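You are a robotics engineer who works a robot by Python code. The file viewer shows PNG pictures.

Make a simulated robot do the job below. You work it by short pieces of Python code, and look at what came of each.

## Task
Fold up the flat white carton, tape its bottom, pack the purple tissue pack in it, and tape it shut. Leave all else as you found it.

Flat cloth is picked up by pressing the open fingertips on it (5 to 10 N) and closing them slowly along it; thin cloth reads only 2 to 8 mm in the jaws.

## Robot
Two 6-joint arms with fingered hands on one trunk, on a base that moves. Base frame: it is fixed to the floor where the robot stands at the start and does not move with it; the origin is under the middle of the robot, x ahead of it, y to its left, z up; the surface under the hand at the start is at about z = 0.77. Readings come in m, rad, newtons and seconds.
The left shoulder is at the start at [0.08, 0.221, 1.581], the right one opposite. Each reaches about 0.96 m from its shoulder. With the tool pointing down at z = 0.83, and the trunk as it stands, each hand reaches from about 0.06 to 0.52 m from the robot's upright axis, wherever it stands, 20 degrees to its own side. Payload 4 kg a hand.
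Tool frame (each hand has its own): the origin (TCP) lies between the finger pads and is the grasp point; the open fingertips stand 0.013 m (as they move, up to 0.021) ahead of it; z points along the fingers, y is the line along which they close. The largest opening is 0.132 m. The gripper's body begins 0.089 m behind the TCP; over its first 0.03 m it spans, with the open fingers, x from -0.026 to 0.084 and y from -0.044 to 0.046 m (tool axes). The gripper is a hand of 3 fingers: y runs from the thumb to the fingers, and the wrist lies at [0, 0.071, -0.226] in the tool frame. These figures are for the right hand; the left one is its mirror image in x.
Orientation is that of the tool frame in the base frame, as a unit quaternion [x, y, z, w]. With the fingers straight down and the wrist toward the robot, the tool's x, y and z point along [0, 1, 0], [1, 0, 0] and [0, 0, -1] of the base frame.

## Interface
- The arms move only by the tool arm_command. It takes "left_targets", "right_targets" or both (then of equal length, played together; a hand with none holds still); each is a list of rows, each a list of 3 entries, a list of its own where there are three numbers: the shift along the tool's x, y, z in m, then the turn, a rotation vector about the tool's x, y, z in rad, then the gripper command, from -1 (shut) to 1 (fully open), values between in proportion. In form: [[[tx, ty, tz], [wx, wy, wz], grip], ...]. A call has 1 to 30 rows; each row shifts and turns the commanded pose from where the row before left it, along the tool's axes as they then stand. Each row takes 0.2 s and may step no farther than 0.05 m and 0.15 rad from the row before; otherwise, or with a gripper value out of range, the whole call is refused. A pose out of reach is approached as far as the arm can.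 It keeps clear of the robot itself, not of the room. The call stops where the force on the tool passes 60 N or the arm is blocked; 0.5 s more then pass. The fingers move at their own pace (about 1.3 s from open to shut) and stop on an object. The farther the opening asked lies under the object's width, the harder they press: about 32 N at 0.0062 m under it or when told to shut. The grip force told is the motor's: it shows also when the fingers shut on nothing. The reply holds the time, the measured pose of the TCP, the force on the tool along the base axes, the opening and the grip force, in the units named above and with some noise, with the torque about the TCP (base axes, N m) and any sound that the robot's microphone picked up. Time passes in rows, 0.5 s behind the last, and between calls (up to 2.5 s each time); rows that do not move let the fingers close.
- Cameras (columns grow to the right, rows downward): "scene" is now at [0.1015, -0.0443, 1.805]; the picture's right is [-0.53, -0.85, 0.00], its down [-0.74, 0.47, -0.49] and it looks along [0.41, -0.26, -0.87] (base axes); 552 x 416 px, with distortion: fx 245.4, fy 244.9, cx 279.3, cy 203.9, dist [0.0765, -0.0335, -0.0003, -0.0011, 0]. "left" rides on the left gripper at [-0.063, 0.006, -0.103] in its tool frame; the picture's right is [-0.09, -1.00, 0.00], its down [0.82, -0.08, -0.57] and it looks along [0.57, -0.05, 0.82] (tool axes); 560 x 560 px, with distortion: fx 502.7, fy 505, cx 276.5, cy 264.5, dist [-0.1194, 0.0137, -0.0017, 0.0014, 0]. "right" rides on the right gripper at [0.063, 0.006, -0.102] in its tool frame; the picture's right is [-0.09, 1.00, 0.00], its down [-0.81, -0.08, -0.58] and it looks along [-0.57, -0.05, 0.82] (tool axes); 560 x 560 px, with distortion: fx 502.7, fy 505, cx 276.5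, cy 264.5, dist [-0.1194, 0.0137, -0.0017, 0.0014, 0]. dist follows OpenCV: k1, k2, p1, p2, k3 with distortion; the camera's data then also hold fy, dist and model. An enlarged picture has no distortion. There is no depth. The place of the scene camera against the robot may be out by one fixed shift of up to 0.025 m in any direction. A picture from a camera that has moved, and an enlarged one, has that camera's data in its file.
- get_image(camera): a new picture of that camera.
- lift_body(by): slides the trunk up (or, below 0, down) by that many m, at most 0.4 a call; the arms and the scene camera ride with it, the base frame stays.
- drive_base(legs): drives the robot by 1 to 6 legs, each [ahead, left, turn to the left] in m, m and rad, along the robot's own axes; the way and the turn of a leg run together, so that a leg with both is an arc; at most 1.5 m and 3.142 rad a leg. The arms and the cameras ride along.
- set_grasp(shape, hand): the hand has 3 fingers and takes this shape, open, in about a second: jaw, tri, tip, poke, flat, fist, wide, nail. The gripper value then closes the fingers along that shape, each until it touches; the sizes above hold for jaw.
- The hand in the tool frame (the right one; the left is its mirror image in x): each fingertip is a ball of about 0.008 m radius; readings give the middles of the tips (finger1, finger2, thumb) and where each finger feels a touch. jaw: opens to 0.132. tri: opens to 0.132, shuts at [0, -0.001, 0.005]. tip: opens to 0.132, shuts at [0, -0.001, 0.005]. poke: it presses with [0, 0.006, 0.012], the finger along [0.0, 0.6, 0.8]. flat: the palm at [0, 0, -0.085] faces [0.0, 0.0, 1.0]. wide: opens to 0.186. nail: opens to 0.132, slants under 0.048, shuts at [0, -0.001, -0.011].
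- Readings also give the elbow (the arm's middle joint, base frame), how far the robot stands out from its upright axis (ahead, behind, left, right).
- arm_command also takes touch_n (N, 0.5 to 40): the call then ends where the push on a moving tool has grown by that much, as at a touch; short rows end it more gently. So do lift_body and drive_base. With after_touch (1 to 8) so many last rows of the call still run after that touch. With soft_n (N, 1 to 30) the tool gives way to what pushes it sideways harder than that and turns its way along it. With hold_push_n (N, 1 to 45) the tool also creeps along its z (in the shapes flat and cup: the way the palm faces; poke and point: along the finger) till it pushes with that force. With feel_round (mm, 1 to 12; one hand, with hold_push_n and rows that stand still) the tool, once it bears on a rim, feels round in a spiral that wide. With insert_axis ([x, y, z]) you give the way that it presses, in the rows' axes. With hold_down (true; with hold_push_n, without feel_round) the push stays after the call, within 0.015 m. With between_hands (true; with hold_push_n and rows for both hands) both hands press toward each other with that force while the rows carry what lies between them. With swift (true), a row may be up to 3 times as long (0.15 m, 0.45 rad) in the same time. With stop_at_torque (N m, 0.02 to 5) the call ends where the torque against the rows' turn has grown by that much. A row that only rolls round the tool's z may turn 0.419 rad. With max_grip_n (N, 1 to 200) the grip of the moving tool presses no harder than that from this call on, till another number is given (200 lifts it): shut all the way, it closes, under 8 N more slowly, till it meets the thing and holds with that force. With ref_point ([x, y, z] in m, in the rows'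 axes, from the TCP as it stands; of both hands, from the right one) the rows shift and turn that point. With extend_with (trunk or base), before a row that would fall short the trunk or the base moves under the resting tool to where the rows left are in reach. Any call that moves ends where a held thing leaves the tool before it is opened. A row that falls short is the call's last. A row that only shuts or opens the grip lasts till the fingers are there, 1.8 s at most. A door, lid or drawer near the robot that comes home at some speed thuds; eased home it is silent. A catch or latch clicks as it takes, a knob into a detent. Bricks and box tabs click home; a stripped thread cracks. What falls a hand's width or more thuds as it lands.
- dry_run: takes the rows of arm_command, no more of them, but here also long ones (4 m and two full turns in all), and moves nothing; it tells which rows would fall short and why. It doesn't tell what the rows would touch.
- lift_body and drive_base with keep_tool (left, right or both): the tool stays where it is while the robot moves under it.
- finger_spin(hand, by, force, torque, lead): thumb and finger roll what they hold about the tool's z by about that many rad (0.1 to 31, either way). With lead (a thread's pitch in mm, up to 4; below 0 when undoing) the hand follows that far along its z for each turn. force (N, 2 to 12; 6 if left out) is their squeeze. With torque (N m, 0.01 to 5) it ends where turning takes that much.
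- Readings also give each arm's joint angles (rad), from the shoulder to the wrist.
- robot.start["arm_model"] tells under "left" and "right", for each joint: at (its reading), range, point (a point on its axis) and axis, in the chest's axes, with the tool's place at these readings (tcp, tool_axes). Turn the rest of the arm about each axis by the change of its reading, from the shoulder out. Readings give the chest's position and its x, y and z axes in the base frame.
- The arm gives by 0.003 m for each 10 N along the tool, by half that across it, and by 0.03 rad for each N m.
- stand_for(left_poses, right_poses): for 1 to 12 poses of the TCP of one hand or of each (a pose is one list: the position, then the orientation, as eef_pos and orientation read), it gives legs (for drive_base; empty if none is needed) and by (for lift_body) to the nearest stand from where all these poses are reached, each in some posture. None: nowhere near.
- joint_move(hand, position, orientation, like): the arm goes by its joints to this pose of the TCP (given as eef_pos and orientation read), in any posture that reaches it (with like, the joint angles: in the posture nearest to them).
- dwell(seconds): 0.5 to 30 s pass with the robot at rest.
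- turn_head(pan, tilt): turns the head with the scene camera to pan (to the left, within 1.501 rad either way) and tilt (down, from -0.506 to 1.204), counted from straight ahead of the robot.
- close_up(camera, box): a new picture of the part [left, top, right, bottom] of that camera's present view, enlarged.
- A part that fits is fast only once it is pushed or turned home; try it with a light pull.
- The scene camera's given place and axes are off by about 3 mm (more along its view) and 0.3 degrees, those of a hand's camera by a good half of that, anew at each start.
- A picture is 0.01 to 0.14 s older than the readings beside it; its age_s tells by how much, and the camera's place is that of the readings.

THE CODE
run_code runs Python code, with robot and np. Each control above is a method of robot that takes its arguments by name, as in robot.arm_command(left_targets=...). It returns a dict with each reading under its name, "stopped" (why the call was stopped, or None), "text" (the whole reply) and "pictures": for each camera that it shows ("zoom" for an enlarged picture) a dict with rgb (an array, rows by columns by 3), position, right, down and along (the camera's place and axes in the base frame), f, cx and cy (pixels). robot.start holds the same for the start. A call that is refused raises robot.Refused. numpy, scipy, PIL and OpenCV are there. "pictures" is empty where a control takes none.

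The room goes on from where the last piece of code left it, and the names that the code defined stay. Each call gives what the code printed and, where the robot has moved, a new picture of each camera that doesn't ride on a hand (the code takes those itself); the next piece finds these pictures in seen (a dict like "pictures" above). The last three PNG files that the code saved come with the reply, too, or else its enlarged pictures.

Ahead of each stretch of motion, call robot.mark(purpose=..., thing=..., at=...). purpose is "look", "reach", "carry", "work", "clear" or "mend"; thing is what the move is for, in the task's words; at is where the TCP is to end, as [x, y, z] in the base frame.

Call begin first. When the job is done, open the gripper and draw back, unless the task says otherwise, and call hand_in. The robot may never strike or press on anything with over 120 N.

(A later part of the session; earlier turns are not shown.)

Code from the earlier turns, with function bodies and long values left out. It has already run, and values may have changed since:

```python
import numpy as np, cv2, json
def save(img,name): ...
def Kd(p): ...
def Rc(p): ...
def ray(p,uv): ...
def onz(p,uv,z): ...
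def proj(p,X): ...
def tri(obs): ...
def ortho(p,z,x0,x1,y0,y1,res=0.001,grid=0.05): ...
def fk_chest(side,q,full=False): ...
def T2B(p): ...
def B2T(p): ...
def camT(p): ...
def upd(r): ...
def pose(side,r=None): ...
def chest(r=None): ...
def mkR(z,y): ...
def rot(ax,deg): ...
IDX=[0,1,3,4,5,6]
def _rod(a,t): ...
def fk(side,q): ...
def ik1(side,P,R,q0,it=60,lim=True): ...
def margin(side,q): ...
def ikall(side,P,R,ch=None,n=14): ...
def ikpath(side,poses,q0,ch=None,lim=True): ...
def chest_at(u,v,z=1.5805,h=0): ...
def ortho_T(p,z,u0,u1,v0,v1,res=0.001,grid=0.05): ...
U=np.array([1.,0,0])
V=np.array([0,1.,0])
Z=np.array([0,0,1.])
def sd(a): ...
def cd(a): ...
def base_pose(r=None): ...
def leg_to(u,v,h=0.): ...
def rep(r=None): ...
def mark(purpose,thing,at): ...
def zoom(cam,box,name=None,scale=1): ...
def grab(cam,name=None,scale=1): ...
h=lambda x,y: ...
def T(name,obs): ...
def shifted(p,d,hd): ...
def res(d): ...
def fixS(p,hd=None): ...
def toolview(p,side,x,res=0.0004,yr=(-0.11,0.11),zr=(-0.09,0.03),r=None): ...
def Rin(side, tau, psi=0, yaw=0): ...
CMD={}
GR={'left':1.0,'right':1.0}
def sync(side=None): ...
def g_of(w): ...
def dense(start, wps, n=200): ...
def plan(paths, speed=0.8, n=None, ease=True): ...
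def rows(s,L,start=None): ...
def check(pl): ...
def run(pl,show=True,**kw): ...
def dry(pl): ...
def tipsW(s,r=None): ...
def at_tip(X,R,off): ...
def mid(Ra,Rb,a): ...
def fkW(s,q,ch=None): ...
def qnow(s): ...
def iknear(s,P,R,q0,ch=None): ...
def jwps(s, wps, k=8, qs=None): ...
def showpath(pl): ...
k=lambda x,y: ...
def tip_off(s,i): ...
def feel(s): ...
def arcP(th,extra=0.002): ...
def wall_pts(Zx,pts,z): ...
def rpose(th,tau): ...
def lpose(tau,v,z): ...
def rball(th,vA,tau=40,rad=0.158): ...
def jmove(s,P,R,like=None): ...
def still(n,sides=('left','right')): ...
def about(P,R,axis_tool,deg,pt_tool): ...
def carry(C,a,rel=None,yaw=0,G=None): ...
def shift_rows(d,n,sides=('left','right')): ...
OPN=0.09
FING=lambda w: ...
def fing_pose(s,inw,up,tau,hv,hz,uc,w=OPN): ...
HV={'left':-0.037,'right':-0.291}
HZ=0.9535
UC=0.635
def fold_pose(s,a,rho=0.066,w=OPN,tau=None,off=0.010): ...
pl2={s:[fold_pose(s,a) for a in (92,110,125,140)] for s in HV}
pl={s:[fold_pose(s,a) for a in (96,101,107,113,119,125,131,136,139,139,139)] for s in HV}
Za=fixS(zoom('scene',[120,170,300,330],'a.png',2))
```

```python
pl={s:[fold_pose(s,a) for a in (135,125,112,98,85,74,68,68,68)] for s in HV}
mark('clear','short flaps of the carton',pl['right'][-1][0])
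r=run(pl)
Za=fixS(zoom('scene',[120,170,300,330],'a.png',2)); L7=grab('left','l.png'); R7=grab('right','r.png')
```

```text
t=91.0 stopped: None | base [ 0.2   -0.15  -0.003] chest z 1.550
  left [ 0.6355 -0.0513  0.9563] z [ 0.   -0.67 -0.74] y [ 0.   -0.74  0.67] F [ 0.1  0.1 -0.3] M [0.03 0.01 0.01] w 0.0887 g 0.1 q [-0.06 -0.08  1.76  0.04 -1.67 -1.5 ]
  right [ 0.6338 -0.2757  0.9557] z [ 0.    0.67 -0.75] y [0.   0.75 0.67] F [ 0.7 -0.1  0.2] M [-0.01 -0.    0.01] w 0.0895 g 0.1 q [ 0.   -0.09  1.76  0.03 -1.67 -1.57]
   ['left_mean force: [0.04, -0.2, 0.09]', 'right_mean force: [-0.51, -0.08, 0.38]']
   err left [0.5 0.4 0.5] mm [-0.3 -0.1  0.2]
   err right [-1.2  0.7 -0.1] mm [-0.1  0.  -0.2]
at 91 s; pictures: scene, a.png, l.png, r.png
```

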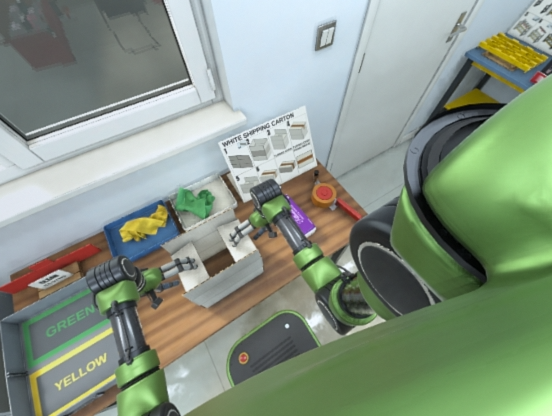

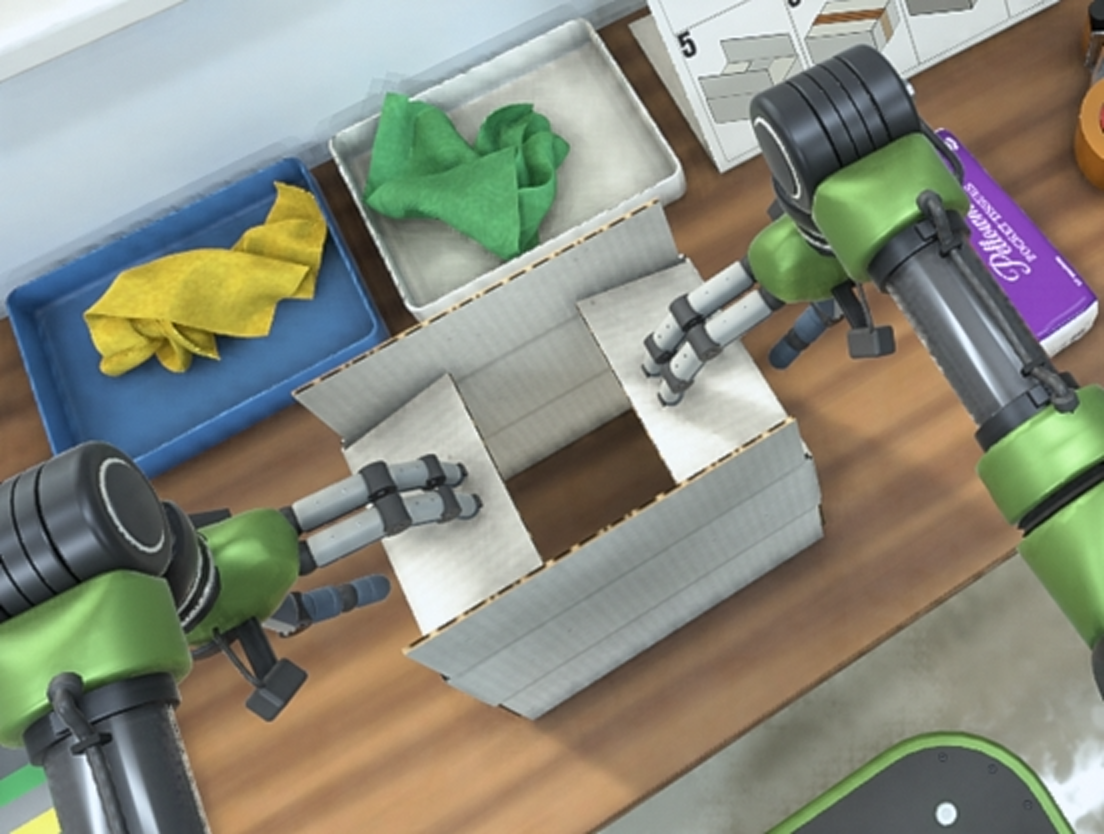

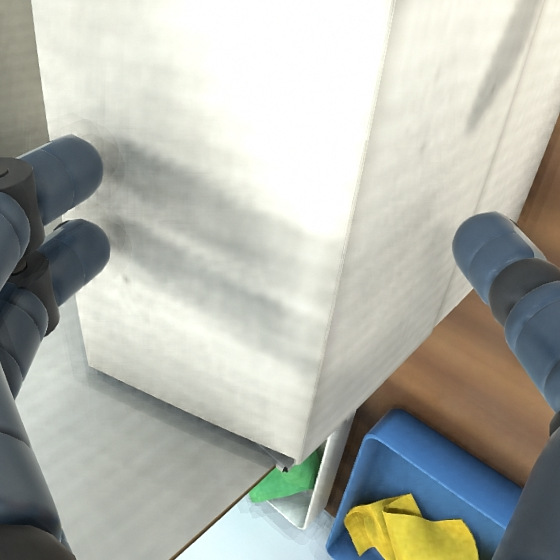

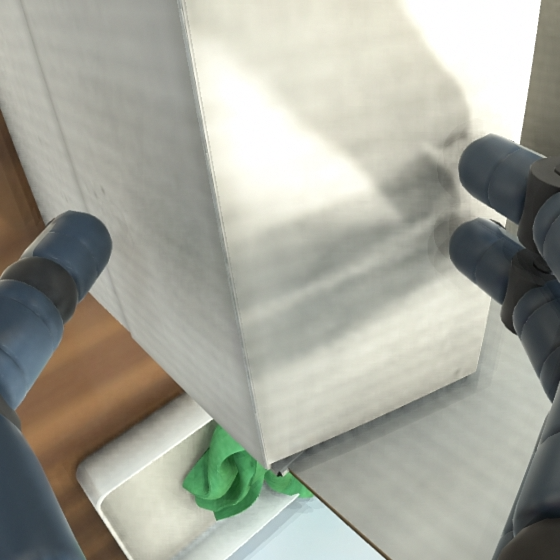

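```python
a=T('L tip far',[(Za,h(449,374)),(L7,(88,367))]); b=T('L hinge far',[(Za,h(343,451)),(L7,(302,463))])
c=T('R tip far',[(Za,h(578,302)),(R7,(478,372))]); d=T('R hinge far',[(Za,h(690,260)),(R7,(268,468))])
print(np.degrees(np.arctan2(a[2]-b[2],abs(a[1]-b[1]))),np.linalg.norm(a-b),np.degrees(np.arctan2(c[2]-d[2],abs(c[1]-d[1]))),np.linalg.norm(c-d))
```

```text
L tip far [ 0.7166 -0.1185  0.98  ] [0.0005 0.0005]
L hinge far [ 0.7187 -0.0362  0.9507] [0.0004 0.0004]
R tip far [ 0.715  -0.2107  0.9833] [0.0012 0.0012]
R hinge far [ 0.7172 -0.2908  0.9553] [0.0012 0.0012]
19.5535700461321 0.0874032974996136 19.279195527689204 0.08485157871835082
at 91 s; pictures: none, as the robot has not moved
```

```python
BC=np.array([0.6355,-0.1645,0.0]); HW=0.0875; HL=0.128
W5=0.05
def fpair(s,X,tau=55,w=W5): 
    R=Rin(s,tau); return (at_tip(X,R,FING(w)),R,g_of(w))
def yaw_pose(s,phi,gap=0.0,C=BC,l=0.098,z=0.922):
    sg=1 if s=='right' else -1
    n=sg*np.array([cd(phi),sd(phi),0]); t=sg*np.array([sd(phi),-cd(phi),0])
    X=C+t*l-n*(HW+0.008+gap)-sg*np.array([0.012,0,0])+[0,0,z]
    return fpair(s,X)
wp={}
for s,sg in (('left',-1),('right',1)):
    wp[s]=[fing_pose(s,-0.01,0.06,50,HV[s],HZ,UC,0.07),
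           fpair(s,[UC-sg*0.065,HV[s]-sg*0.045,0.975]),
           fpair(s,[UC-sg*0.122,HV[s]-sg*0.025,0.93]),
           yaw_pose(s,0,0.008)]
pl=plan(wp,speed=0.6); check(pl); dry(pl)
arc={s:[yaw_pose(s,p) for p in range(0,91,10)] for s in HV}
for s in HV: Q,E=ikpath(s,[(p,r) for p,r,g in pl[s]+arc[s]],qnow(s)); print(s,E.max(),Q[-10::3,IDX].round(2))
```

```text
check left n 12 maxerr 0.0002 minmargin 0.27 maxdq 0.17 end q [ 0.07  0.3   1.03  0.27 -1.36 -1.7 ]
 check right n 12 maxerr 0.0000 minmargin 0.26 maxdq 0.09 end q [ 0.24 -0.32  1.72  0.26 -1.46 -1.85]
every row is in reach
left fingertips at the last pose, as now bent (base frame): [[0.688, -0.282, 0.939], [0.711, -0.288, 0.939], [0.717, -0.225, 0.852]]
right fingertips at the last pose, as now bent (base frame): [[0.417, -0.382, 0.938], [0.439, -0.39, 0.938], [0.411, -0.445, 0.852]]
left 0.00017130764882687948 [[ 0.07  0.28  1.07  0.27 -1.37 -1.69]
 [ 0.16  0.1   1.3   0.26 -1.45 -1.77]
 [ 0.19 -0.09  1.52  0.26 -1.48 -1.79]
 [ 0.1  -0.26  1.67  0.26 -1.44 -1.71]]
right 9.701516416116794e-05 [[ 0.23 -0.3   1.7   0.26 -1.46 -1.84]
 [ 0.29 -0.13  1.55  0.25 -1.5  -1.89]
 [ 0.24  0.06  1.35  0.26 -1.47 -1.84]
 [ 0.12  0.22  1.14  0.26 -1.4  -1.75]]
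at 91 s; pictures: scene
```

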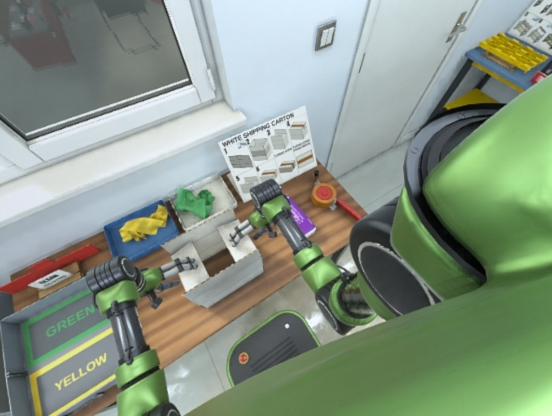

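```python
mark('reach','white carton',pl['right'][-1][0])
r=run(pl,show=False)
mark('work','white carton',arc['right'][-1][0])
arc={s:[yaw_pose(s,p,0.0) for p in (0,3,8,15,23,31,39,47,55,63,71,78,84,88,90)] for s in HV}
r=run(arc)
Za=fixS(zoom('scene',[120,170,300,330],'a.png',2))
```

```text
t=97.7 stopped: None | base [ 0.2   -0.15  -0.003] chest z 1.550
  left [ 0.5514 -0.0457  0.8978] z [ 0.   -0.82 -0.57] y [ 0.   -0.57  0.82] F [0.4 0.4 0. ] M [-0.   -0.03  0.  ] w 0.0499 g 0.2 q [ 0.11 -0.27  1.68  0.26 -1.44 -1.72]
  right [ 0.7201 -0.2815  0.8973] z [ 0.    0.82 -0.57] y [0.   0.57 0.82] F [-0.2 -0.5  0.3] M [ 0.02 -0.    0.02] w 0.0483 g 0.1 q [ 0.12  0.2   1.17  0.26 -1.41 -1.74]
   ['right_touch: [[0.0119, 0.0372, 0.0125], -, -]']
   err left [ 1.9  0.3 -0. ] mm [ 0.  -0.1  0.3]
   err right [-1.4  1.5 -0.5] mm [ 0.3 -0.  -0.1]
at 98 s; pictures: scene, a.png
```

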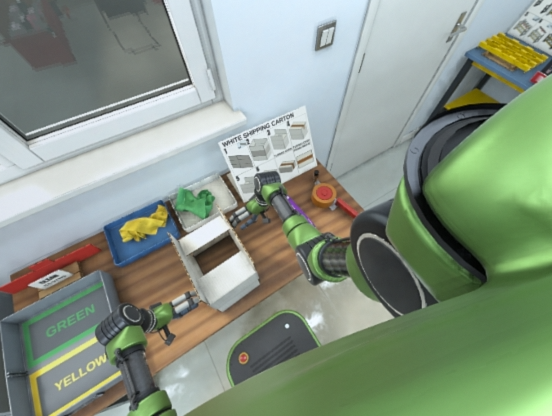

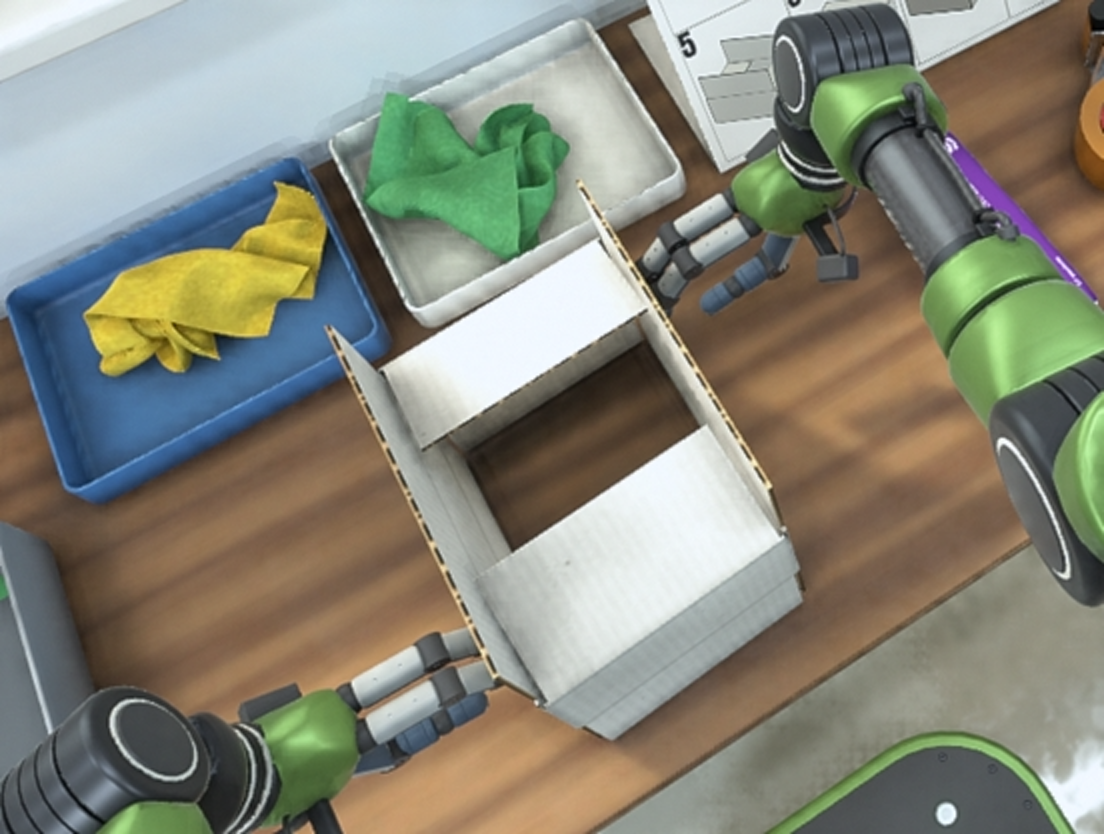

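```python
t=wall_pts(Za,[(327,326),(497,680),(773,490),(580,182)],1.041); print(t,t.mean(0))
print(wall_pts(Za,[(610,741),(802,603)],0.77))
print(wall_pts(Za,[(421,450),(647,312),(476,577),(707,426)],0.981))
def Rfw(s,tau,gam):
    # fingers far, thumb near; tau inward lean, gam forward lean
    sg=1 if s=='right' else -1
    return rot(V,-gam)@rot(U,sg*tau)@mkR(-Z,U)
for zc in (1.55,1.585):
  ch=chest_at(0.2,-0.15,zc)
  for zt in (0.955,0.87):
    for tau,gam in [(0,0),(0,15),(20,0),(20,15),(20,25),(10,20)]:
        sol=[q for q in ikall('left',[0.635,-0.16,zt],Rfw('left',tau,gam),ch,n=8) if q[5]<0]
        print(zc,zt,tau,gam,[(np.round(q[IDX],2).tolist()) for q in sol])
```

```text
[[ 0.7534 -0.0747  1.041 ]
 [ 0.5087 -0.0802  1.041 ]
 [ 0.5194 -0.2551  1.041 ]
 [ 0.7627 -0.2487  1.041 ]] [ 0.636  -0.1647  1.041 ]
[[ 0.5036 -0.085   0.77  ]
 [ 0.513  -0.249   0.77  ]]
[[ 0.6777 -0.0844  0.981 ]
 [ 0.6863 -0.2471  0.981 ]
 [ 0.5863 -0.0826  0.981 ]
 [ 0.5954 -0.2438  0.981 ]]
1.55 0.955 0 0 []
1.55 0.955 0 15 []
1.55 0.955 20 0 []
1.55 0.955 20 15 [[-0.39, 0.04, 1.64, 0.46, -1.98, 0.35]]
1.55 0.955 20 25 [[-0.44, -0.05, 1.74, 0.38, -1.82, 0.32]]
1.55 0.955 10 20 [[-0.51, 0.03, 1.68, 0.31, -1.95, 0.5]]
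1.55 0.87 0 0 [[-0.5, 0.33, 1.02, 0.34, -1.96, 0.53]]
1.55 0.87 0 15 [[-0.56, 0.15, 1.29, 0.24, -1.82, 0.58]]
1.55 0.87 20 0 [[-0.35, 0.24, 1.11, 0.52, -1.92, 0.25]]
1.55 0.87 20 15 [[-0.39, 0.07, 1.36, 0.43, -1.75, 0.24]]
1.55 0.87 20 25 [[-0.44, -0.03, 1.47, 0.36, -1.59, 0.22]]
1.55 0.87 10 20 [[-0.51, 0.05, 1.41, 0.29, -1.71, 0.42]]
1.585 0.955 0 0 []
1.585 0.955 0 15 [[-0.56, 0.13, 1.47, 0.25, -1.97, 0.62]]
1.585 0.955 20 0 []
1.585 0.955 20 15 [[-0.39, 0.05, 1.53, 0.44, -1.89, 0.3]]
1.585 0.955 20 25 [[-0.44, -0.05, 1.64, 0.37, -1.73, 0.28]]
1.585 0.955 10 20 [[-0.51, 0.03, 1.58, 0.3, -1.85, 0.47]]
1.585 0.87 0 0 [[-0.5, 0.39, 0.83, 0.32, -1.83, 0.48]]
1.585 0.87 0 15 [[-0.56, 0.19, 1.15, 0.23, -1.7, 0.55]]
1.585 0.87 20 0 [[-0.35, 0.29, 0.92, 0.5, -1.81, 0.19]]
1.585 0.87 20 15 [[-0.39, 0.1, 1.21, 0.42, -1.64, 0.19]]
1.585 0.87 20 25 [[-0.44, 0.0, 1.33, 0.36, -1.49, 0.19]]
1.585 0.87 10 20 [[-0.51, 0.08, 1.27, 0.29, -1.6, 0.39]]
at 98 s; pictures: none, as the robot has not moved
```

```python
def hand_spheres(s,P,R,g):
    w=(g+1)/2*0.132; t=w/2+0.008 if g>-0.99 else 0.0; f=t/0.074; m=1 if s=='right' else -1; S=[]
    def chain(pts,r,tag):
        for a,b in zip(pts[:-1],pts[1:]):
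            for u_ in (0.34,0.67,1.0): S.append((np.array(a)+(np.array(b)-np.array(a))*u_,r,tag))
    for x in (-0.012,0.012):
        chain([(x,0.03,-0.089),(x,0.036+0.018*f,-0.038),(x,0.02+0.045*f,-0.009-0.006*f)],0.009,'finger'); S.append((np.array([x,t,0.005]),0.008,'ftip'))
    chain([(0,-0.03,-0.089),(0,-0.04-0.017*f,-0.038),(0,-0.018-0.047*f,-0.013)],0.010,'thumb'); S.append((np.array([0,-t,0.004]),0.008,'ttip'))
    for y in (-0.018,0.018): S.append((np.array([0,y,-0.115]),0.03,'palm'))
    S.append((np.array([-m*0.02,0,-0.135]),0.025,'palm'))
    for a in (0,0.33,0.66): S.append((np.array([0,0.003+0.068*a,-0.145-0.081*a]),0.04,'flange'))
    S.append((np.array([0,0.071,-0.226]),0.062,'wrist'))
    S.append((np.array([m*0.068,0.006,-0.108]),0.021,'cam')); S.append((np.array([m*0.042,0.006,-0.12]),0.012,'cam'))
    return [(P+R@c,r,tag) for c,r,tag in S]
def arm_spheres(s,q,ch=None):
    _,_,pts=fkW(s,q,ch); S=[]
    for a in np.linspace(0.25,1,5): S.append((pts[5]+(pts[3]-pts[5])*a,0.05+0.015*a,'forearm'))
    return S
def obb(c,R,hs,name): return (np.array(c,float),np.array(R,float),np.array(hs,float),name)
def aabb(lo,hi,name): lo=np.array(lo,float);hi=np.array(hi,float); return obb((lo+hi)/2,np.eye(3),(hi-lo)/2,name)
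def d_obb(X,o):
    l=np.abs((X-o[0])@o[1])-o[2]; return np.linalg.norm(np.maximum(l,0),axis=-1)+np.minimum(l.max(-1),0)
ENV=[aabb([0.459,-0.825,0.73],[1.07,0.65,0.77],'table'),aabb([0.495,0.22,0.77],[0.865,0.23,0.842],'binwall'),aabb([0.495,0.22,0.77],[0.505,0.56,0.842],'binfront'),
     aabb([0.872,-0.34,0.77],[1.07,0.2,0.81],'trays'),aabb([0.9,-0.25,0.77],[1.05,0.15,0.835],'cloths'),aabb([0.872,-0.81,0.77],[1.0,-0.355,1.03],'card'),aabb([1.0,-0.45,1.0],[1.1,1.0,1.1],'sill'),aabb([1.075,-1,0],[1.2,1,2],'wall')]
PACK=aabb([0.57,-0.568,0.77],[0.785,-0.485,0.828],'pack'); GUN=aabb([0.505,-0.77,0.77],[0.825,-0.645,0.826],'gun')
def box_panels(C,yaw,hz,angs,z0=0.77):
    # long axis along u (turned by yaw); angs: fold angles of left,right,near,far flaps; hz hinge height of long flaps
    Rb=rot(Z,yaw); C=np.array([C[0],C[1],0.]); out=[obb(C+[0,0,(z0+hz)/2-0.002],Rb,[HL,HW,(hz-z0)/2-0.002],'body')]
    for nm,a,n,half,dist,dz_ in (('Lflap',angs[0],V,0.122,HW-0.002,0),('Rflap',angs[1],-V,0.122,HW-0.002,0),('Nflap',angs[2],-U,0.081,HL-0.002,-0.003),('Fflap',angs[3],U,0.081,HL-0.002,-0.003)):
        if a is None: continue
        n=Rb@n; d=Z*cd(a)-n*sd(a); t=np.cross(Z,n); out.append(obb(C+n*dist+[0,0,hz+dz_]+d*0.0428,np.stack([d,t,np.cross(d,t)],1),[0.0428,half,0.0016],nm))
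    return out
def clearance(pl,objs,skip=(),extra=None,ch=None,thr=0.015,q0=None):
    N=len(next(iter(pl.values()))); res={}; Qs={}
    for s in ('left','right'):
        L=pl.get(s) or [(CMD[s][0],CMD[s][1],GR[s])]*N
        Qs[s]=(L,ikpath(s,[(p,r) for p,r,g in L],(q0 or {}).get(s,qnow(s)),ch)[0])
    for i in range(N):
        SS={}
        for s in Qs:
            L,Q=Qs[s]; S=hand_spheres(s,*L[i])+arm_spheres(s,Q[i],ch)+((extra(s,i,L[i]) or []) if extra else []); SS[s]=S
            X=np.array([x[0] for x in S]); r_=np.array([x[1] for x in S])
            for o in (objs(i) if callable(objs) else objs):
                d=d_obb(X,o)-r_
                for j in np.where(d<thr)[0]:
                    key=(s,S[j][2],o[3])
                    if (S[j][2],o[3]) in skip: continue
                    if key not in res or d[j]<res[key][0]: res[key]=(round(float(d[j]),4),i)
        A,B=SS['left'],SS['right']; D=np.linalg.norm(np.array([x[0] for x in A])[:,None]-np.array([x[0] for x in B])[None],axis=2)-np.array([x[1] for x in A])[:,None]-np.array([x[1] for x in B])[None]
        a,b=np.unravel_index(D.argmin(),D.shape)
        if 'arms' not in res or D[a,b]<res['arms'][0]: res['arms']=(round(float(D[a,b]),4),i,A[a][2],B[b][2])
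    for k_,v_ in res.items(): print('   clr',k_,v_)
BC=np.array([0.636,-0.1647,0]); BY=1.4; HZL=0.9565
def bx(l,w,z,C=None,yaw=None): return np.array([*(BC if C is None else C)[:2],0])+rot(Z,BY if yaw is None else yaw)@np.array([l,w,0.])+[0,0,z]
def long_pose(s,a,l,rho=0.062,w=0.05,tau=None,hz=None,off=0.010):
    sg=1 if s=='right' else -1; hz=hz or HZL
    tau=np.interp(a,[0,45,90],[66,56,44]) if tau is None else tau
    X=bx(l,-sg*(HW-0.002-(rho*sd(a)-off*cd(a))),hz+rho*cd(a)+off*sd(a)); R=rot(Z,BY)@Rin(s,tau)
    return (at_tip(X,R,FING(w)),R,g_of(w))
ch2=chest_at(0.2,-0.15,1.585)
Rh=Rfw('left',20,15); WH=0.124
hold=(at_tip(bx(0.064,0.0,0.964),Rh,FING(WH)),Rh,g_of(WH)); print(hold[0],hold[0]+Rh@[0,-WH/2-0.009,0.004])
qh=iknear('left',hold[0],Rh,[-0.39,0.05,0,1.53,0.44,-1.89,0.3],ch2); print(qh)
angs=[0,8,16,24,32,40,48]
tst={'left':[hold]*7,'right':[long_pose('right',a,0.085) for a in angs]}
clearance(tst,lambda i:ENV+box_panels(BC,BY,HZL,[0,angs[i],None,None])[1:],ch=ch2,q0={'left':qh})
```

```text
[ 0.6312 -0.1614  0.9504] [ 0.5635 -0.1628  0.9284]
[-0.4013  0.0398  0.      1.5295  0.4448 -1.8718  0.3032]
   clr ('left', 'palm', 'Lflap') (0.0034, 0)
   clr ('left', 'flange', 'Lflap') (0.0107, 6)
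   clr ('right', 'finger', 'Rflap') (0.0118, 0)
   clr ('right', 'ftip', 'Rflap') (0.0004, 5)
   clr arms (0.035, 6, 'finger', 'ftip')
   clr ('right', 'ttip', 'Rflap') (-0.0045, 6)
   clr ('right', 'thumb', 'Rflap') (0.0054, 6)
at 98 s; pictures: none, as the robot has not moved
```

```python
def long_pose(s,a,l,rho=0.062,w=0.09,tau=None,hz=None,off=0.010):
    sg=1 if s=='right' else -1; hz=hz or HZL
    tau=np.interp(a,[0,45,90],[62,46,34]) if tau is None else tau
    X=bx(l,-sg*(HW-0.002-(rho*sd(a)-off*cd(a))),hz+rho*cd(a)+off*sd(a)); R=rot(Z,BY)@Rin(s,tau)
    return (at_tip(X,R,FING(w)),R,g_of(w))
mark('reach','short flaps of the carton',hold[0])
r=upd(robot.lift_body(by=0.033)); rep(); sync()
Rm1=Rin('left',55,-25); Rm2=Rfw('left',28,30)
wl=jwps('left',[(np.array([0.57,-0.02,1.02]),Rm1,g_of(0.05)),(np.array([0.62,-0.115,1.10]),Rfw('left',35,33),g_of(0.07)),(np.array([0.635,-0.160,1.05]),Rfw('left',22,26),g_of(0.115)),(hold[0]+[0,0,0.05],Rfw('left',20,19),hold[2])],k=6)
pre=long_pose('right',0,0.085,off=0.022)
wr=[(CMD['right'][0]+(pre[0]-CMD['right'][0])*a+np.array([0,-0.012*np.sin(np.pi*a),0]),mid(CMD['right'][1],pre[1],a),GR['right']+(pre[2]-GR['right'])*a) for a in np.linspace(0,1,len(wl)+1)[1:]]
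pl=plan({'left':wl,'right':wr},speed=0.8); check(pl)
clearance(pl,ENV+box_panels(BC,BY,HZL,[0,0,70.5,70.5])); dry(pl)
```

```text
t=98.7 stopped: None | base [ 0.2   -0.15  -0.003] chest z 1.583
  left [ 0.5505 -0.0458  0.9297] z [ 0.   -0.82 -0.57] y [ 0.   -0.57  0.82] F [-0.6 -0.1 -0.6] M [-0.02 -0.02  0.  ] w 0.0499 g 0.0 q [ 0.11 -0.27  1.67  0.26 -1.44 -1.72]
  right [ 0.7196 -0.281   0.9294] z [-0.    0.82 -0.57] y [-0.    0.57  0.82] F [-0.5 -0.   0.3] M [ 0.02  0.02 -0.01] w 0.0483 g 0.2 q [ 0.12  0.2   1.16  0.26 -1.4  -1.74]
 check left n 17 maxerr 0.0001 minmargin 0.00 maxdq 0.21 end q [-0.41 -0.    1.73  0.43 -1.95  0.36]
 check right n 17 maxerr 0.0001 minmargin 0.48 maxdq 0.02 end q [ 0.2   0.24  1.19  0.37 -1.52 -1.84]
   clr ('left', 'ftip', 'body') (0.0083, 0)
   clr ('left', 'finger', 'Lflap') (0.0143, 0)
   clr ('left', 'ftip', 'Lflap') (0.0056, 0)
   clr ('left', 'ftip', 'Nflap') (0.0118, 0)
   clr ('right', 'ftip', 'body') (0.001, 0)
   clr ('right', 'finger', 'Rflap') (0.0099, 0)
   clr ('right', 'ftip', 'Rflap') (0.0012, 0)
   clr ('right', 'ftip', 'Fflap') (0.0095, 0)
   clr arms (0.0811, 16, 'ftip', 'ftip')
   clr ('left', 'ttip', 'Lflap') (0.0147, 9)
   clr ('left', 'thumb', 'Nflap') (0.0049, 16)
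   clr ('left', 'ttip', 'Nflap') (-0.009, 16)
   clr ('left', 'ttip', 'body') (0.0136, 16)
every row is in reach
left fingertips at the last pose, as now bent (base frame): [[0.587, -0.353, 1.012], [0.596, -0.333, 1.004], [0.531, -0.325, 0.987]]
right fingertips at the last pose, as now bent (base frame): [[0.604, -0.469, 1.003], [0.627, -0.475, 1.003], [0.607, -0.503, 0.944]]
at 99 s; pictures: scene
```

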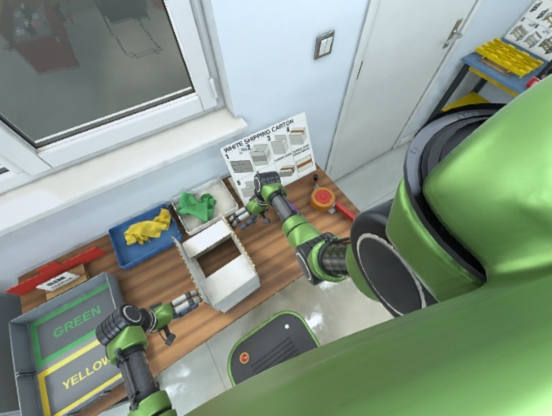

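```python
pl['left']=pl['left'][:-1]+[(hold[0]+[0,0,0.045],Rfw('left',20,18.5),hold[2]),(hold[0]+[0,0,0.028],Rfw('left',20,17),hold[2]),(hold[0]+[0,0,0.012],Rfw('left',20,16),hold[2]),(hold[0]+[0,0,0.003],Rh,hold[2]),hold]
pl['right']=pl['right'][:-1]+[pre]*5
r=run(pl); print(tipsW('left'))
Za=fixS(zoom('scene',[130,160,300,320],'a.png',2)); R8=grab('right','r.png'); L8=grab('left','l.png')
```

```text
t=103.5 stopped: None | base [ 0.2   -0.15  -0.003] chest z 1.584
  left [ 0.6321 -0.1626  0.9511] z [ 0.25 -0.34 -0.91] y [ 0.97 -0.    0.26] F [0.  0.2 2.9] M [ 0.04  0.03 -0.03] w 0.1258 g 0.1 q [-0.4   0.03  1.55  0.44 -1.88  0.3 ]
  right [ 0.7225 -0.2998  0.9758] z [-0.01  0.88 -0.47] y [-0.01  0.47  0.88] F [ 0.5  0.  -0.1] M [-0.04 -0.   -0.01] w 0.0907 g 0.1 q [ 0.2   0.22  1.23  0.37 -1.54 -1.82]
   ['left_touch: [-, [0.0145, 0.0687, 0.0117], [0.0051, -0.0801, 0.0106]]']
   err left [ 1.  -1.2  0.7] mm [ 0.  -0.1 -0. ]
   err right [-1.8 -0.4  1.7] mm [-0.1 -0.1 -0.4]
[[ 0.6999 -0.1757  0.9687]
 [ 0.7019 -0.1532  0.9612]
 [ 0.5636 -0.1633  0.928 ]]
at 103 s; pictures: scene, a.png, r.png, l.png
```

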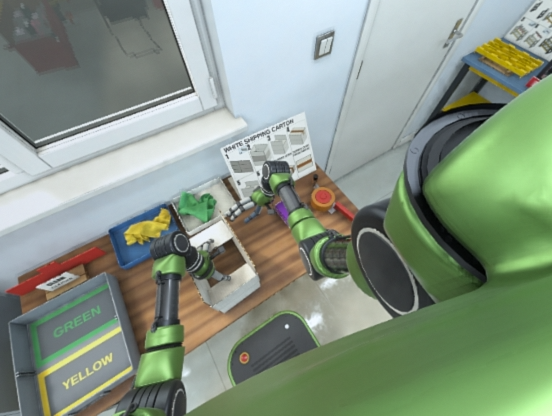

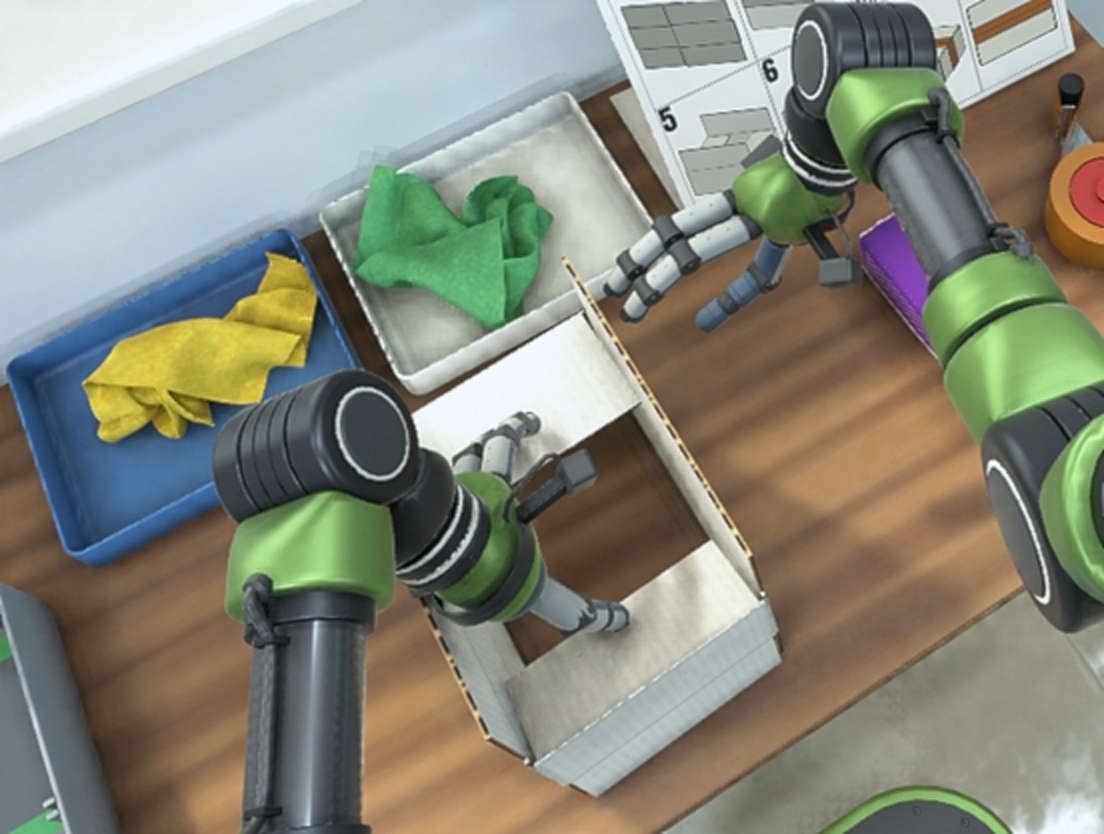

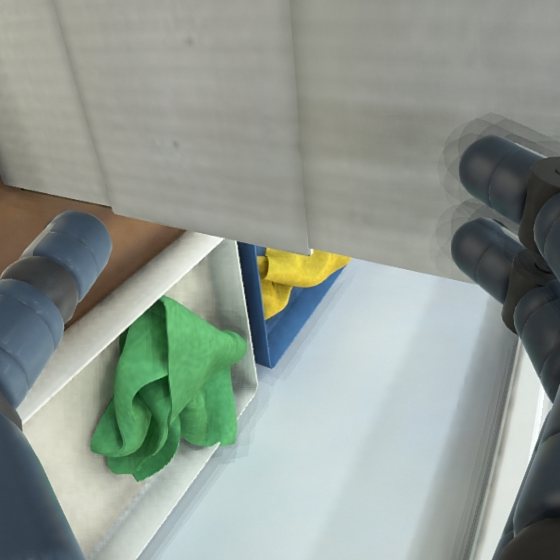

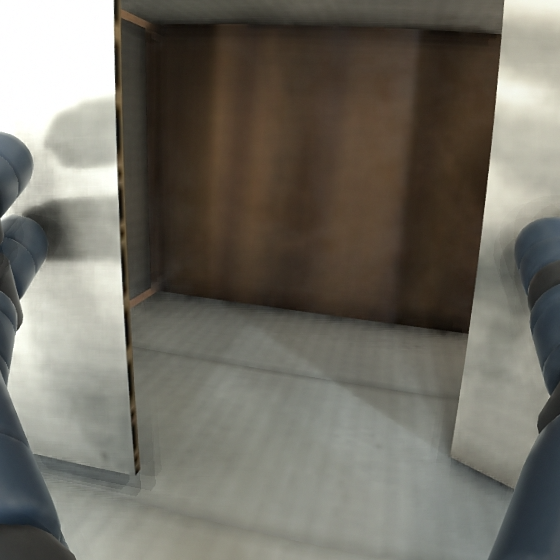

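```python
seq=[(0,0.072,0.016),(0,0.072,0.010),(6,0.071,.01),(14,0.069,.01),(22,0.067,.01),(30,0.065,.01),(38,0.063,.01),(44,0.0615,.01),(48,0.06,.01),(48,0.06,.01),(48,0.06,.01)]
pl={'right':[long_pose('right',a,0.085,rho=r_,off=o) for a,r_,o in seq]}
mark('work','long flaps of the carton',pl['right'][-1][0])
r=run(pl)
Za=fixS(zoom('scene',[130,160,300,320],'a.png',2)); R8=grab('right','r.png'); L8=grab('left','l.png')
```

```text
t=106.0 stopped: None | base [ 0.2   -0.15  -0.003] chest z 1.584
  left [ 0.6317 -0.1601  0.9506] z [ 0.25 -0.34 -0.91] y [0.96 0.   0.26] F [0.3 2.  2.6] M [0.06 0.01 0.  ] w 0.1238 g 0.0 q [-0.4   0.03  1.55  0.44 -1.88  0.3 ]
  right [ 0.7237 -0.253   0.9718] z [-0.01  0.71 -0.7 ] y [-0.01  0.7   0.71] F [ 1.4 -3.3  1.5] M [0.14 0.05 0.02] w 0.0899 g 0.1 q [-0.03  0.17  1.4   0.09 -1.57 -1.56]
   ['left_mean force: [1.55, 1.76, 3.01]', 'left_touch: [-, [0.0138, 0.068, 0.0115], [0.0047, -0.0792, 0.0107]]', 'right_mean force: [-0.17, -2.91, 1.77]', 'right_touch: [[0.0162, 0.055, 0.0141], -, -]']
   err right [ 0.5 -1.9  1.8] mm [ 0.   0.  -0.4]
at 106 s; pictures: scene, a.png, r.png, l.png
```

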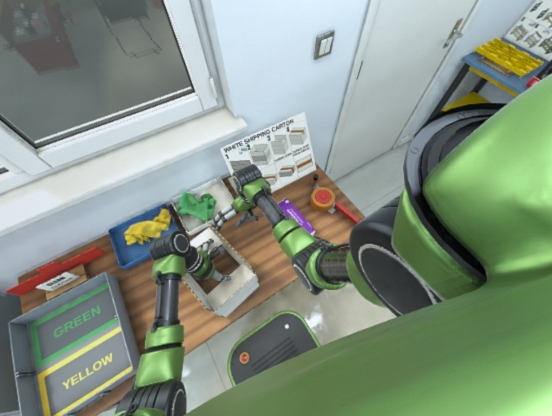

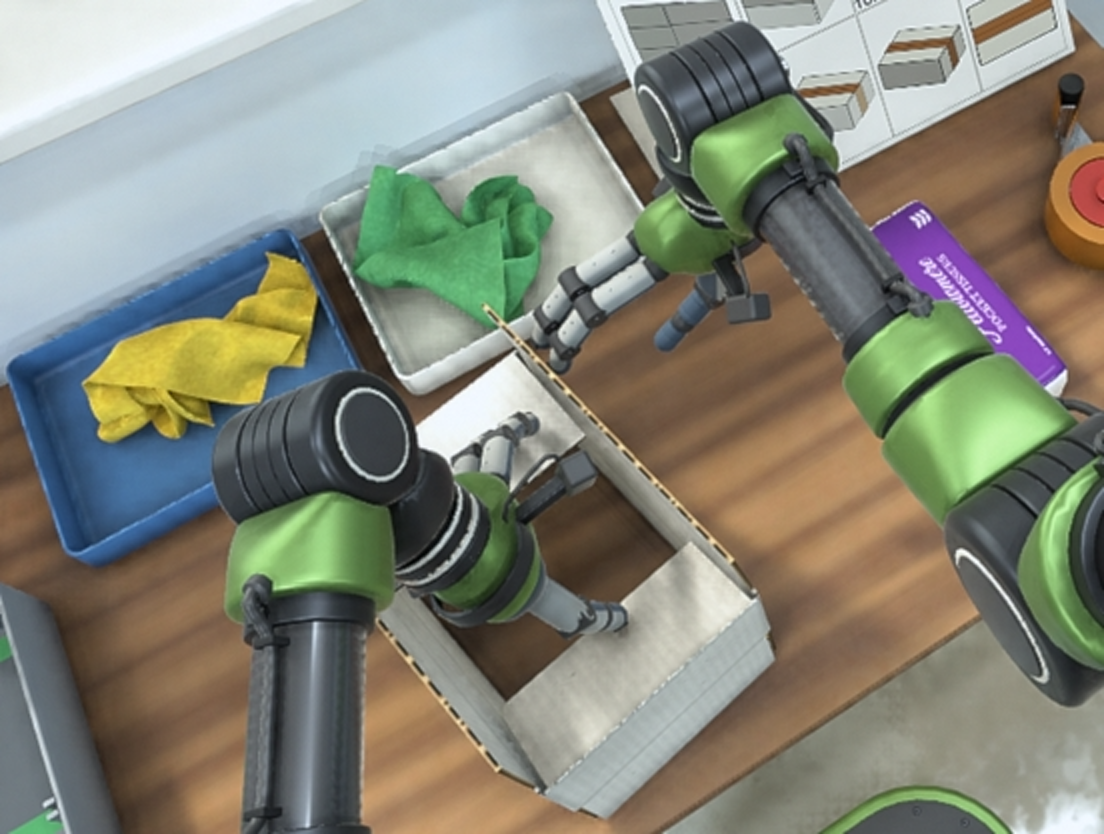

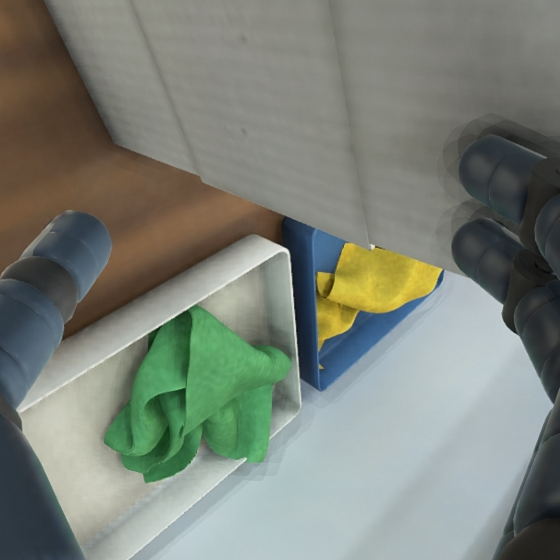

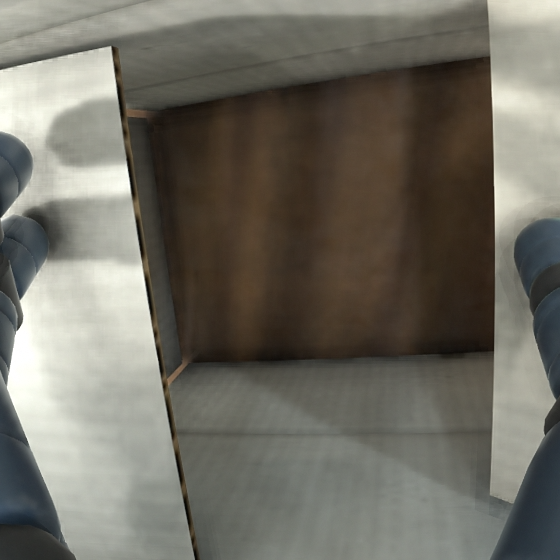

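```python
print('before',wall_pts(Za,[(604,818),(774,660)],0.77),wall_pts(Za,[(497,771),(484,307),(748,590)],1.041))
P,R=CMD['right']
mark('mend','long flaps of the carton',P+[0,-0.045,0.005])
pl=plan({'right':[(P+[0,-0.045,0.005],Rin('right',55),GR['right'])]},n=5)
r=run(pl)
Za=fixS(zoom('scene',[130,160,300,320],'a.png',2)); R8=grab('right','r.png'); L8=grab('left','l.png')
```

```text
before [[ 0.4872 -0.0849  0.77  ]
 [ 0.5177 -0.2465  0.77  ]] [[ 0.492  -0.0777  1.041 ]
 [ 0.7588 -0.1875  1.041 ]
 [ 0.5043 -0.2434  1.041 ]]
t=107.5 stopped: None | base [ 0.2   -0.15  -0.003] chest z 1.584
  left [ 0.6318 -0.1604  0.9507] z [ 0.25 -0.34 -0.91] y [ 0.97 -0.    0.26] F [0.2 1.5 2.5] M [ 0.03  0.03 -0.02] w 0.1239 g 0.0 q [-0.4   0.03  1.55  0.44 -1.88  0.3 ]
  right [ 0.7242 -0.2979  0.9778] z [ 0.    0.82 -0.57] y [0.   0.57 0.82] F [0.4 0.6 0.8] M [-0.   -0.02 -0.01] w 0.0905 g 0.0 q [ 0.15  0.18  1.34  0.26 -1.56 -1.73]
   ['left_touch: [-, [0.0143, 0.0683, 0.0115], [0.0042, -0.0795, 0.0111]]']
   err right [ 1.1 -1.8  2.8] mm [-0.   0.1 -0.1]
at 108 s; pictures: scene, a.png, r.png, l.png
```

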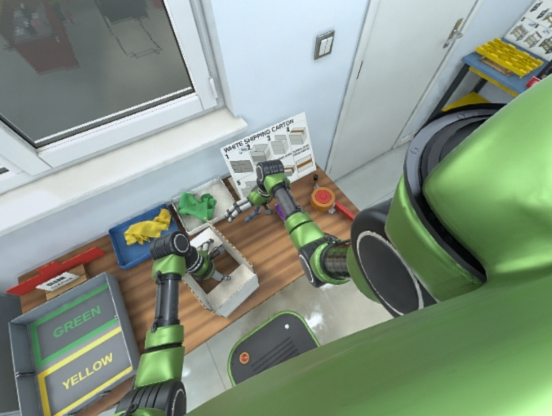

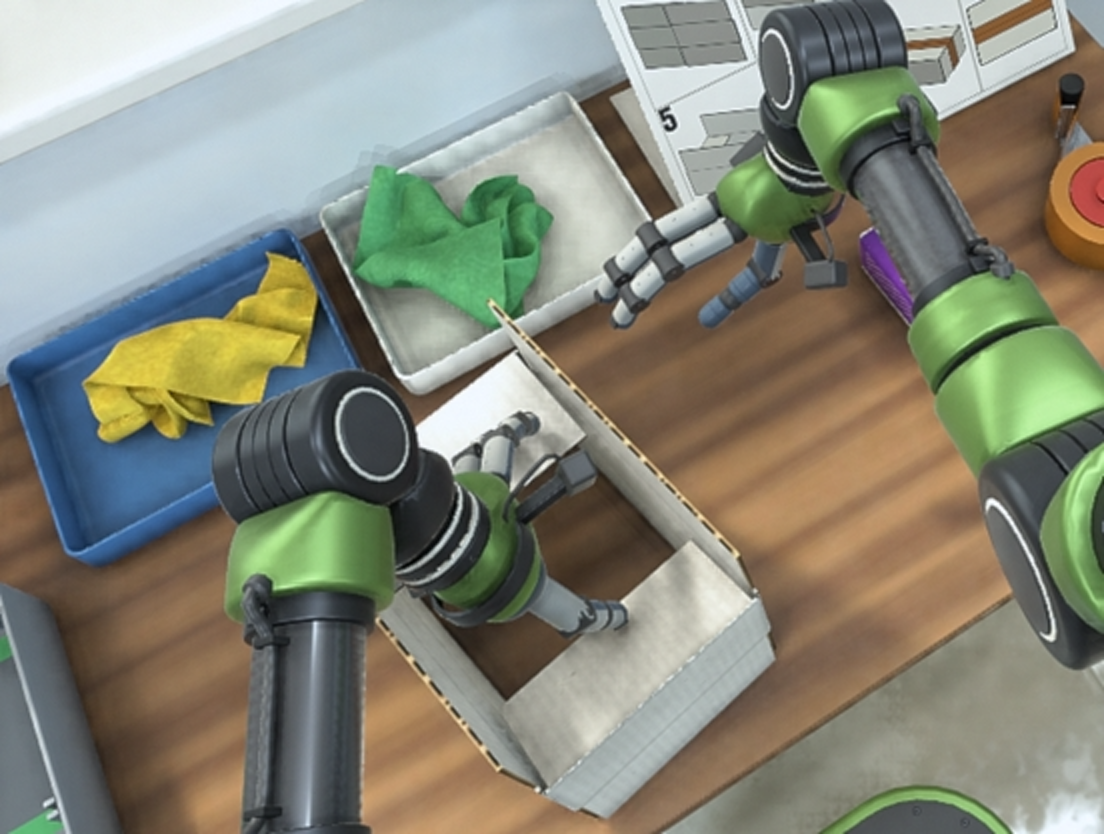

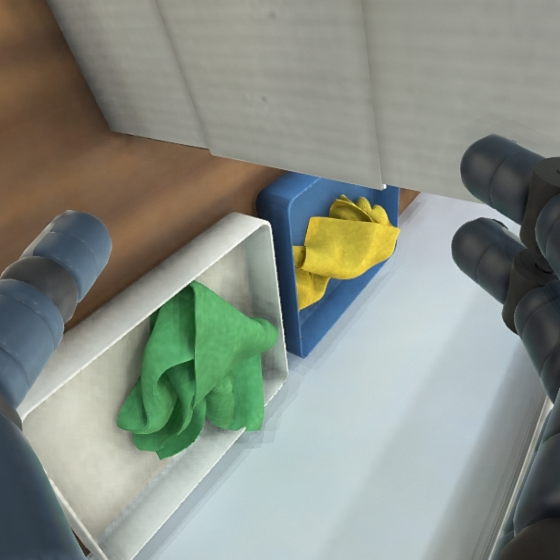

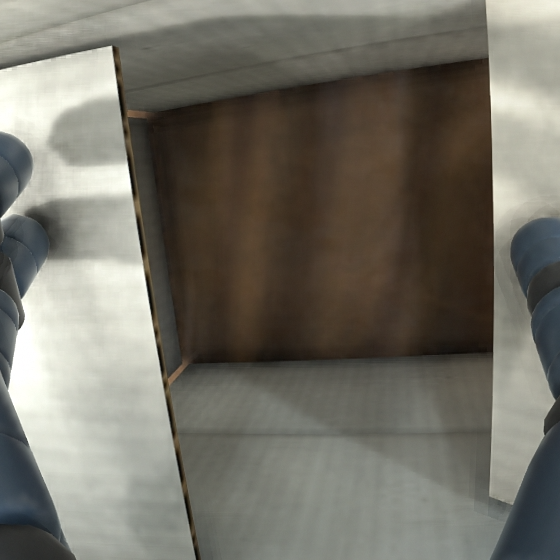

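```python
t=wall_pts(Za,[(490,299),(737,554),(497,771)],1.041); print(t)
d=t[0]-t[1]; BY=np.degrees(np.arctan2(d[1],d[0])); BC=(t[0]+t[2])/2; BC[2]=0; print(BY,BC,np.linalg.norm(d))
print(wall_pts(Za,[(604,818),(774,660)],0.77))
Rd=rot(Z,BY)@Rfw('left',0,0)
def lpose_box(l,w,z,tau,gam,wd): return (bx(l,w,z),rot(Z,BY)@Rfw('left',tau,gam),g_of(wd))
pl=plan({'left':[lpose_box(-0.002,0.008,0.937,10,9,0.128),lpose_box(0,0.02,0.906,0,0,0.132)]},speed=0.3)
check(pl); clearance(pl,ENV+box_panels(BC,BY,HZL,[0,0,None,None])[1:]); dry(pl); print(CMD['left'][0],bx(0,0,0))
```

```text
[[ 0.762  -0.1931  1.041 ]
 [ 0.5263 -0.2482  1.041 ]
 [ 0.4918 -0.0776  1.041 ]]
13.165449335774895 [ 0.6269 -0.1353  0.    ] 0.2420527389547586
[[ 0.4871 -0.0848  0.77  ]
 [ 0.5175 -0.2463  0.77  ]]
 check left n 15 maxerr 0.0001 minmargin 0.03 maxdq 0.06 end q [-0.39  0.2   1.21  0.42 -1.97  0.68]
   clr arms (0.0764, 14, 'cam', 'ftip')
   clr ('left', 'cam', 'Rflap') (0.0149, 14)
every row is in reach
left fingertips at the last pose, as now bent (base frame): [[0.635, -0.302, 0.903], [0.636, -0.278, 0.903], [0.494, -0.282, 0.903]]
[ 0.6312 -0.1614  0.9504] [ 0.6269 -0.1353  0.    ]
at 108 s; pictures: scene
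```

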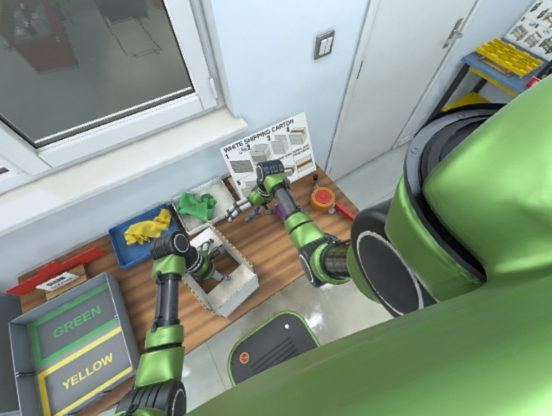

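```python
def lp(l,w,z,tau,gam,wd,yaw): return (bx(l,w,z),rot(Z,yaw)@Rfw('left',tau,gam),g_of(wd))
pl=plan({'left':[lp(0,-0.025,0.935,19,9,0.128,4),lp(0,-0.023,0.908,17,0,0.132,9)]},speed=0.35)
check(pl); clearance(pl,ENV+box_panels(BC,BY,HZL,[0,0,None,None])[1:])
mark('work','short flaps of the carton',pl['left'][-1][0])
r=run(pl); print(tipsW('left'))
Za=fixS(zoom('scene',[130,160,300,320],'a.png',2)); L8=grab('left','l.png')
```

```text
check left n 8 maxerr 0.0002 minmargin 0.11 maxdq 0.06 end q [-0.35  0.19  1.2   0.57 -1.89  0.44]
   clr arms (0.071, 7, 'cam', 'ftip')
   clr ('left', 'cam', 'Rflap') (0.0061, 7)
t=109.6 stopped: None | base [ 0.2   -0.15  -0.003] chest z 1.584
  left [ 0.6322 -0.1584  0.91  ] z [ 0.05 -0.29 -0.96] y [0.99 0.15 0.  ] F [-0.9 -0.2  4.9] M [ 0.    0.03 -0.02] w 0.1314 g 0.0 q [-0.35  0.18  1.23  0.56 -1.9   0.45]
  right [ 0.724  -0.2981  0.9777] z [ 0.    0.82 -0.57] y [0.   0.57 0.82] F [-0.7 -0.6  0. ] M [0.   0.02 0.01] w 0.0905 g 0.1 q [ 0.15  0.18  1.34  0.26 -1.56 -1.73]
   ['left_touch: [-, [0.0161, 0.08, 0.0122], [0.0054, -0.0842, 0.0091]]']
   err left [ 0.  -0.7  2. ] mm [ 0.1 -0.1 -0.2]
[[ 0.707  -0.1606  0.9089]
 [ 0.703  -0.1374  0.9012]
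 [ 0.5564 -0.1718  0.9064]]
at 110 s; pictures: scene, a.png, l.png
```

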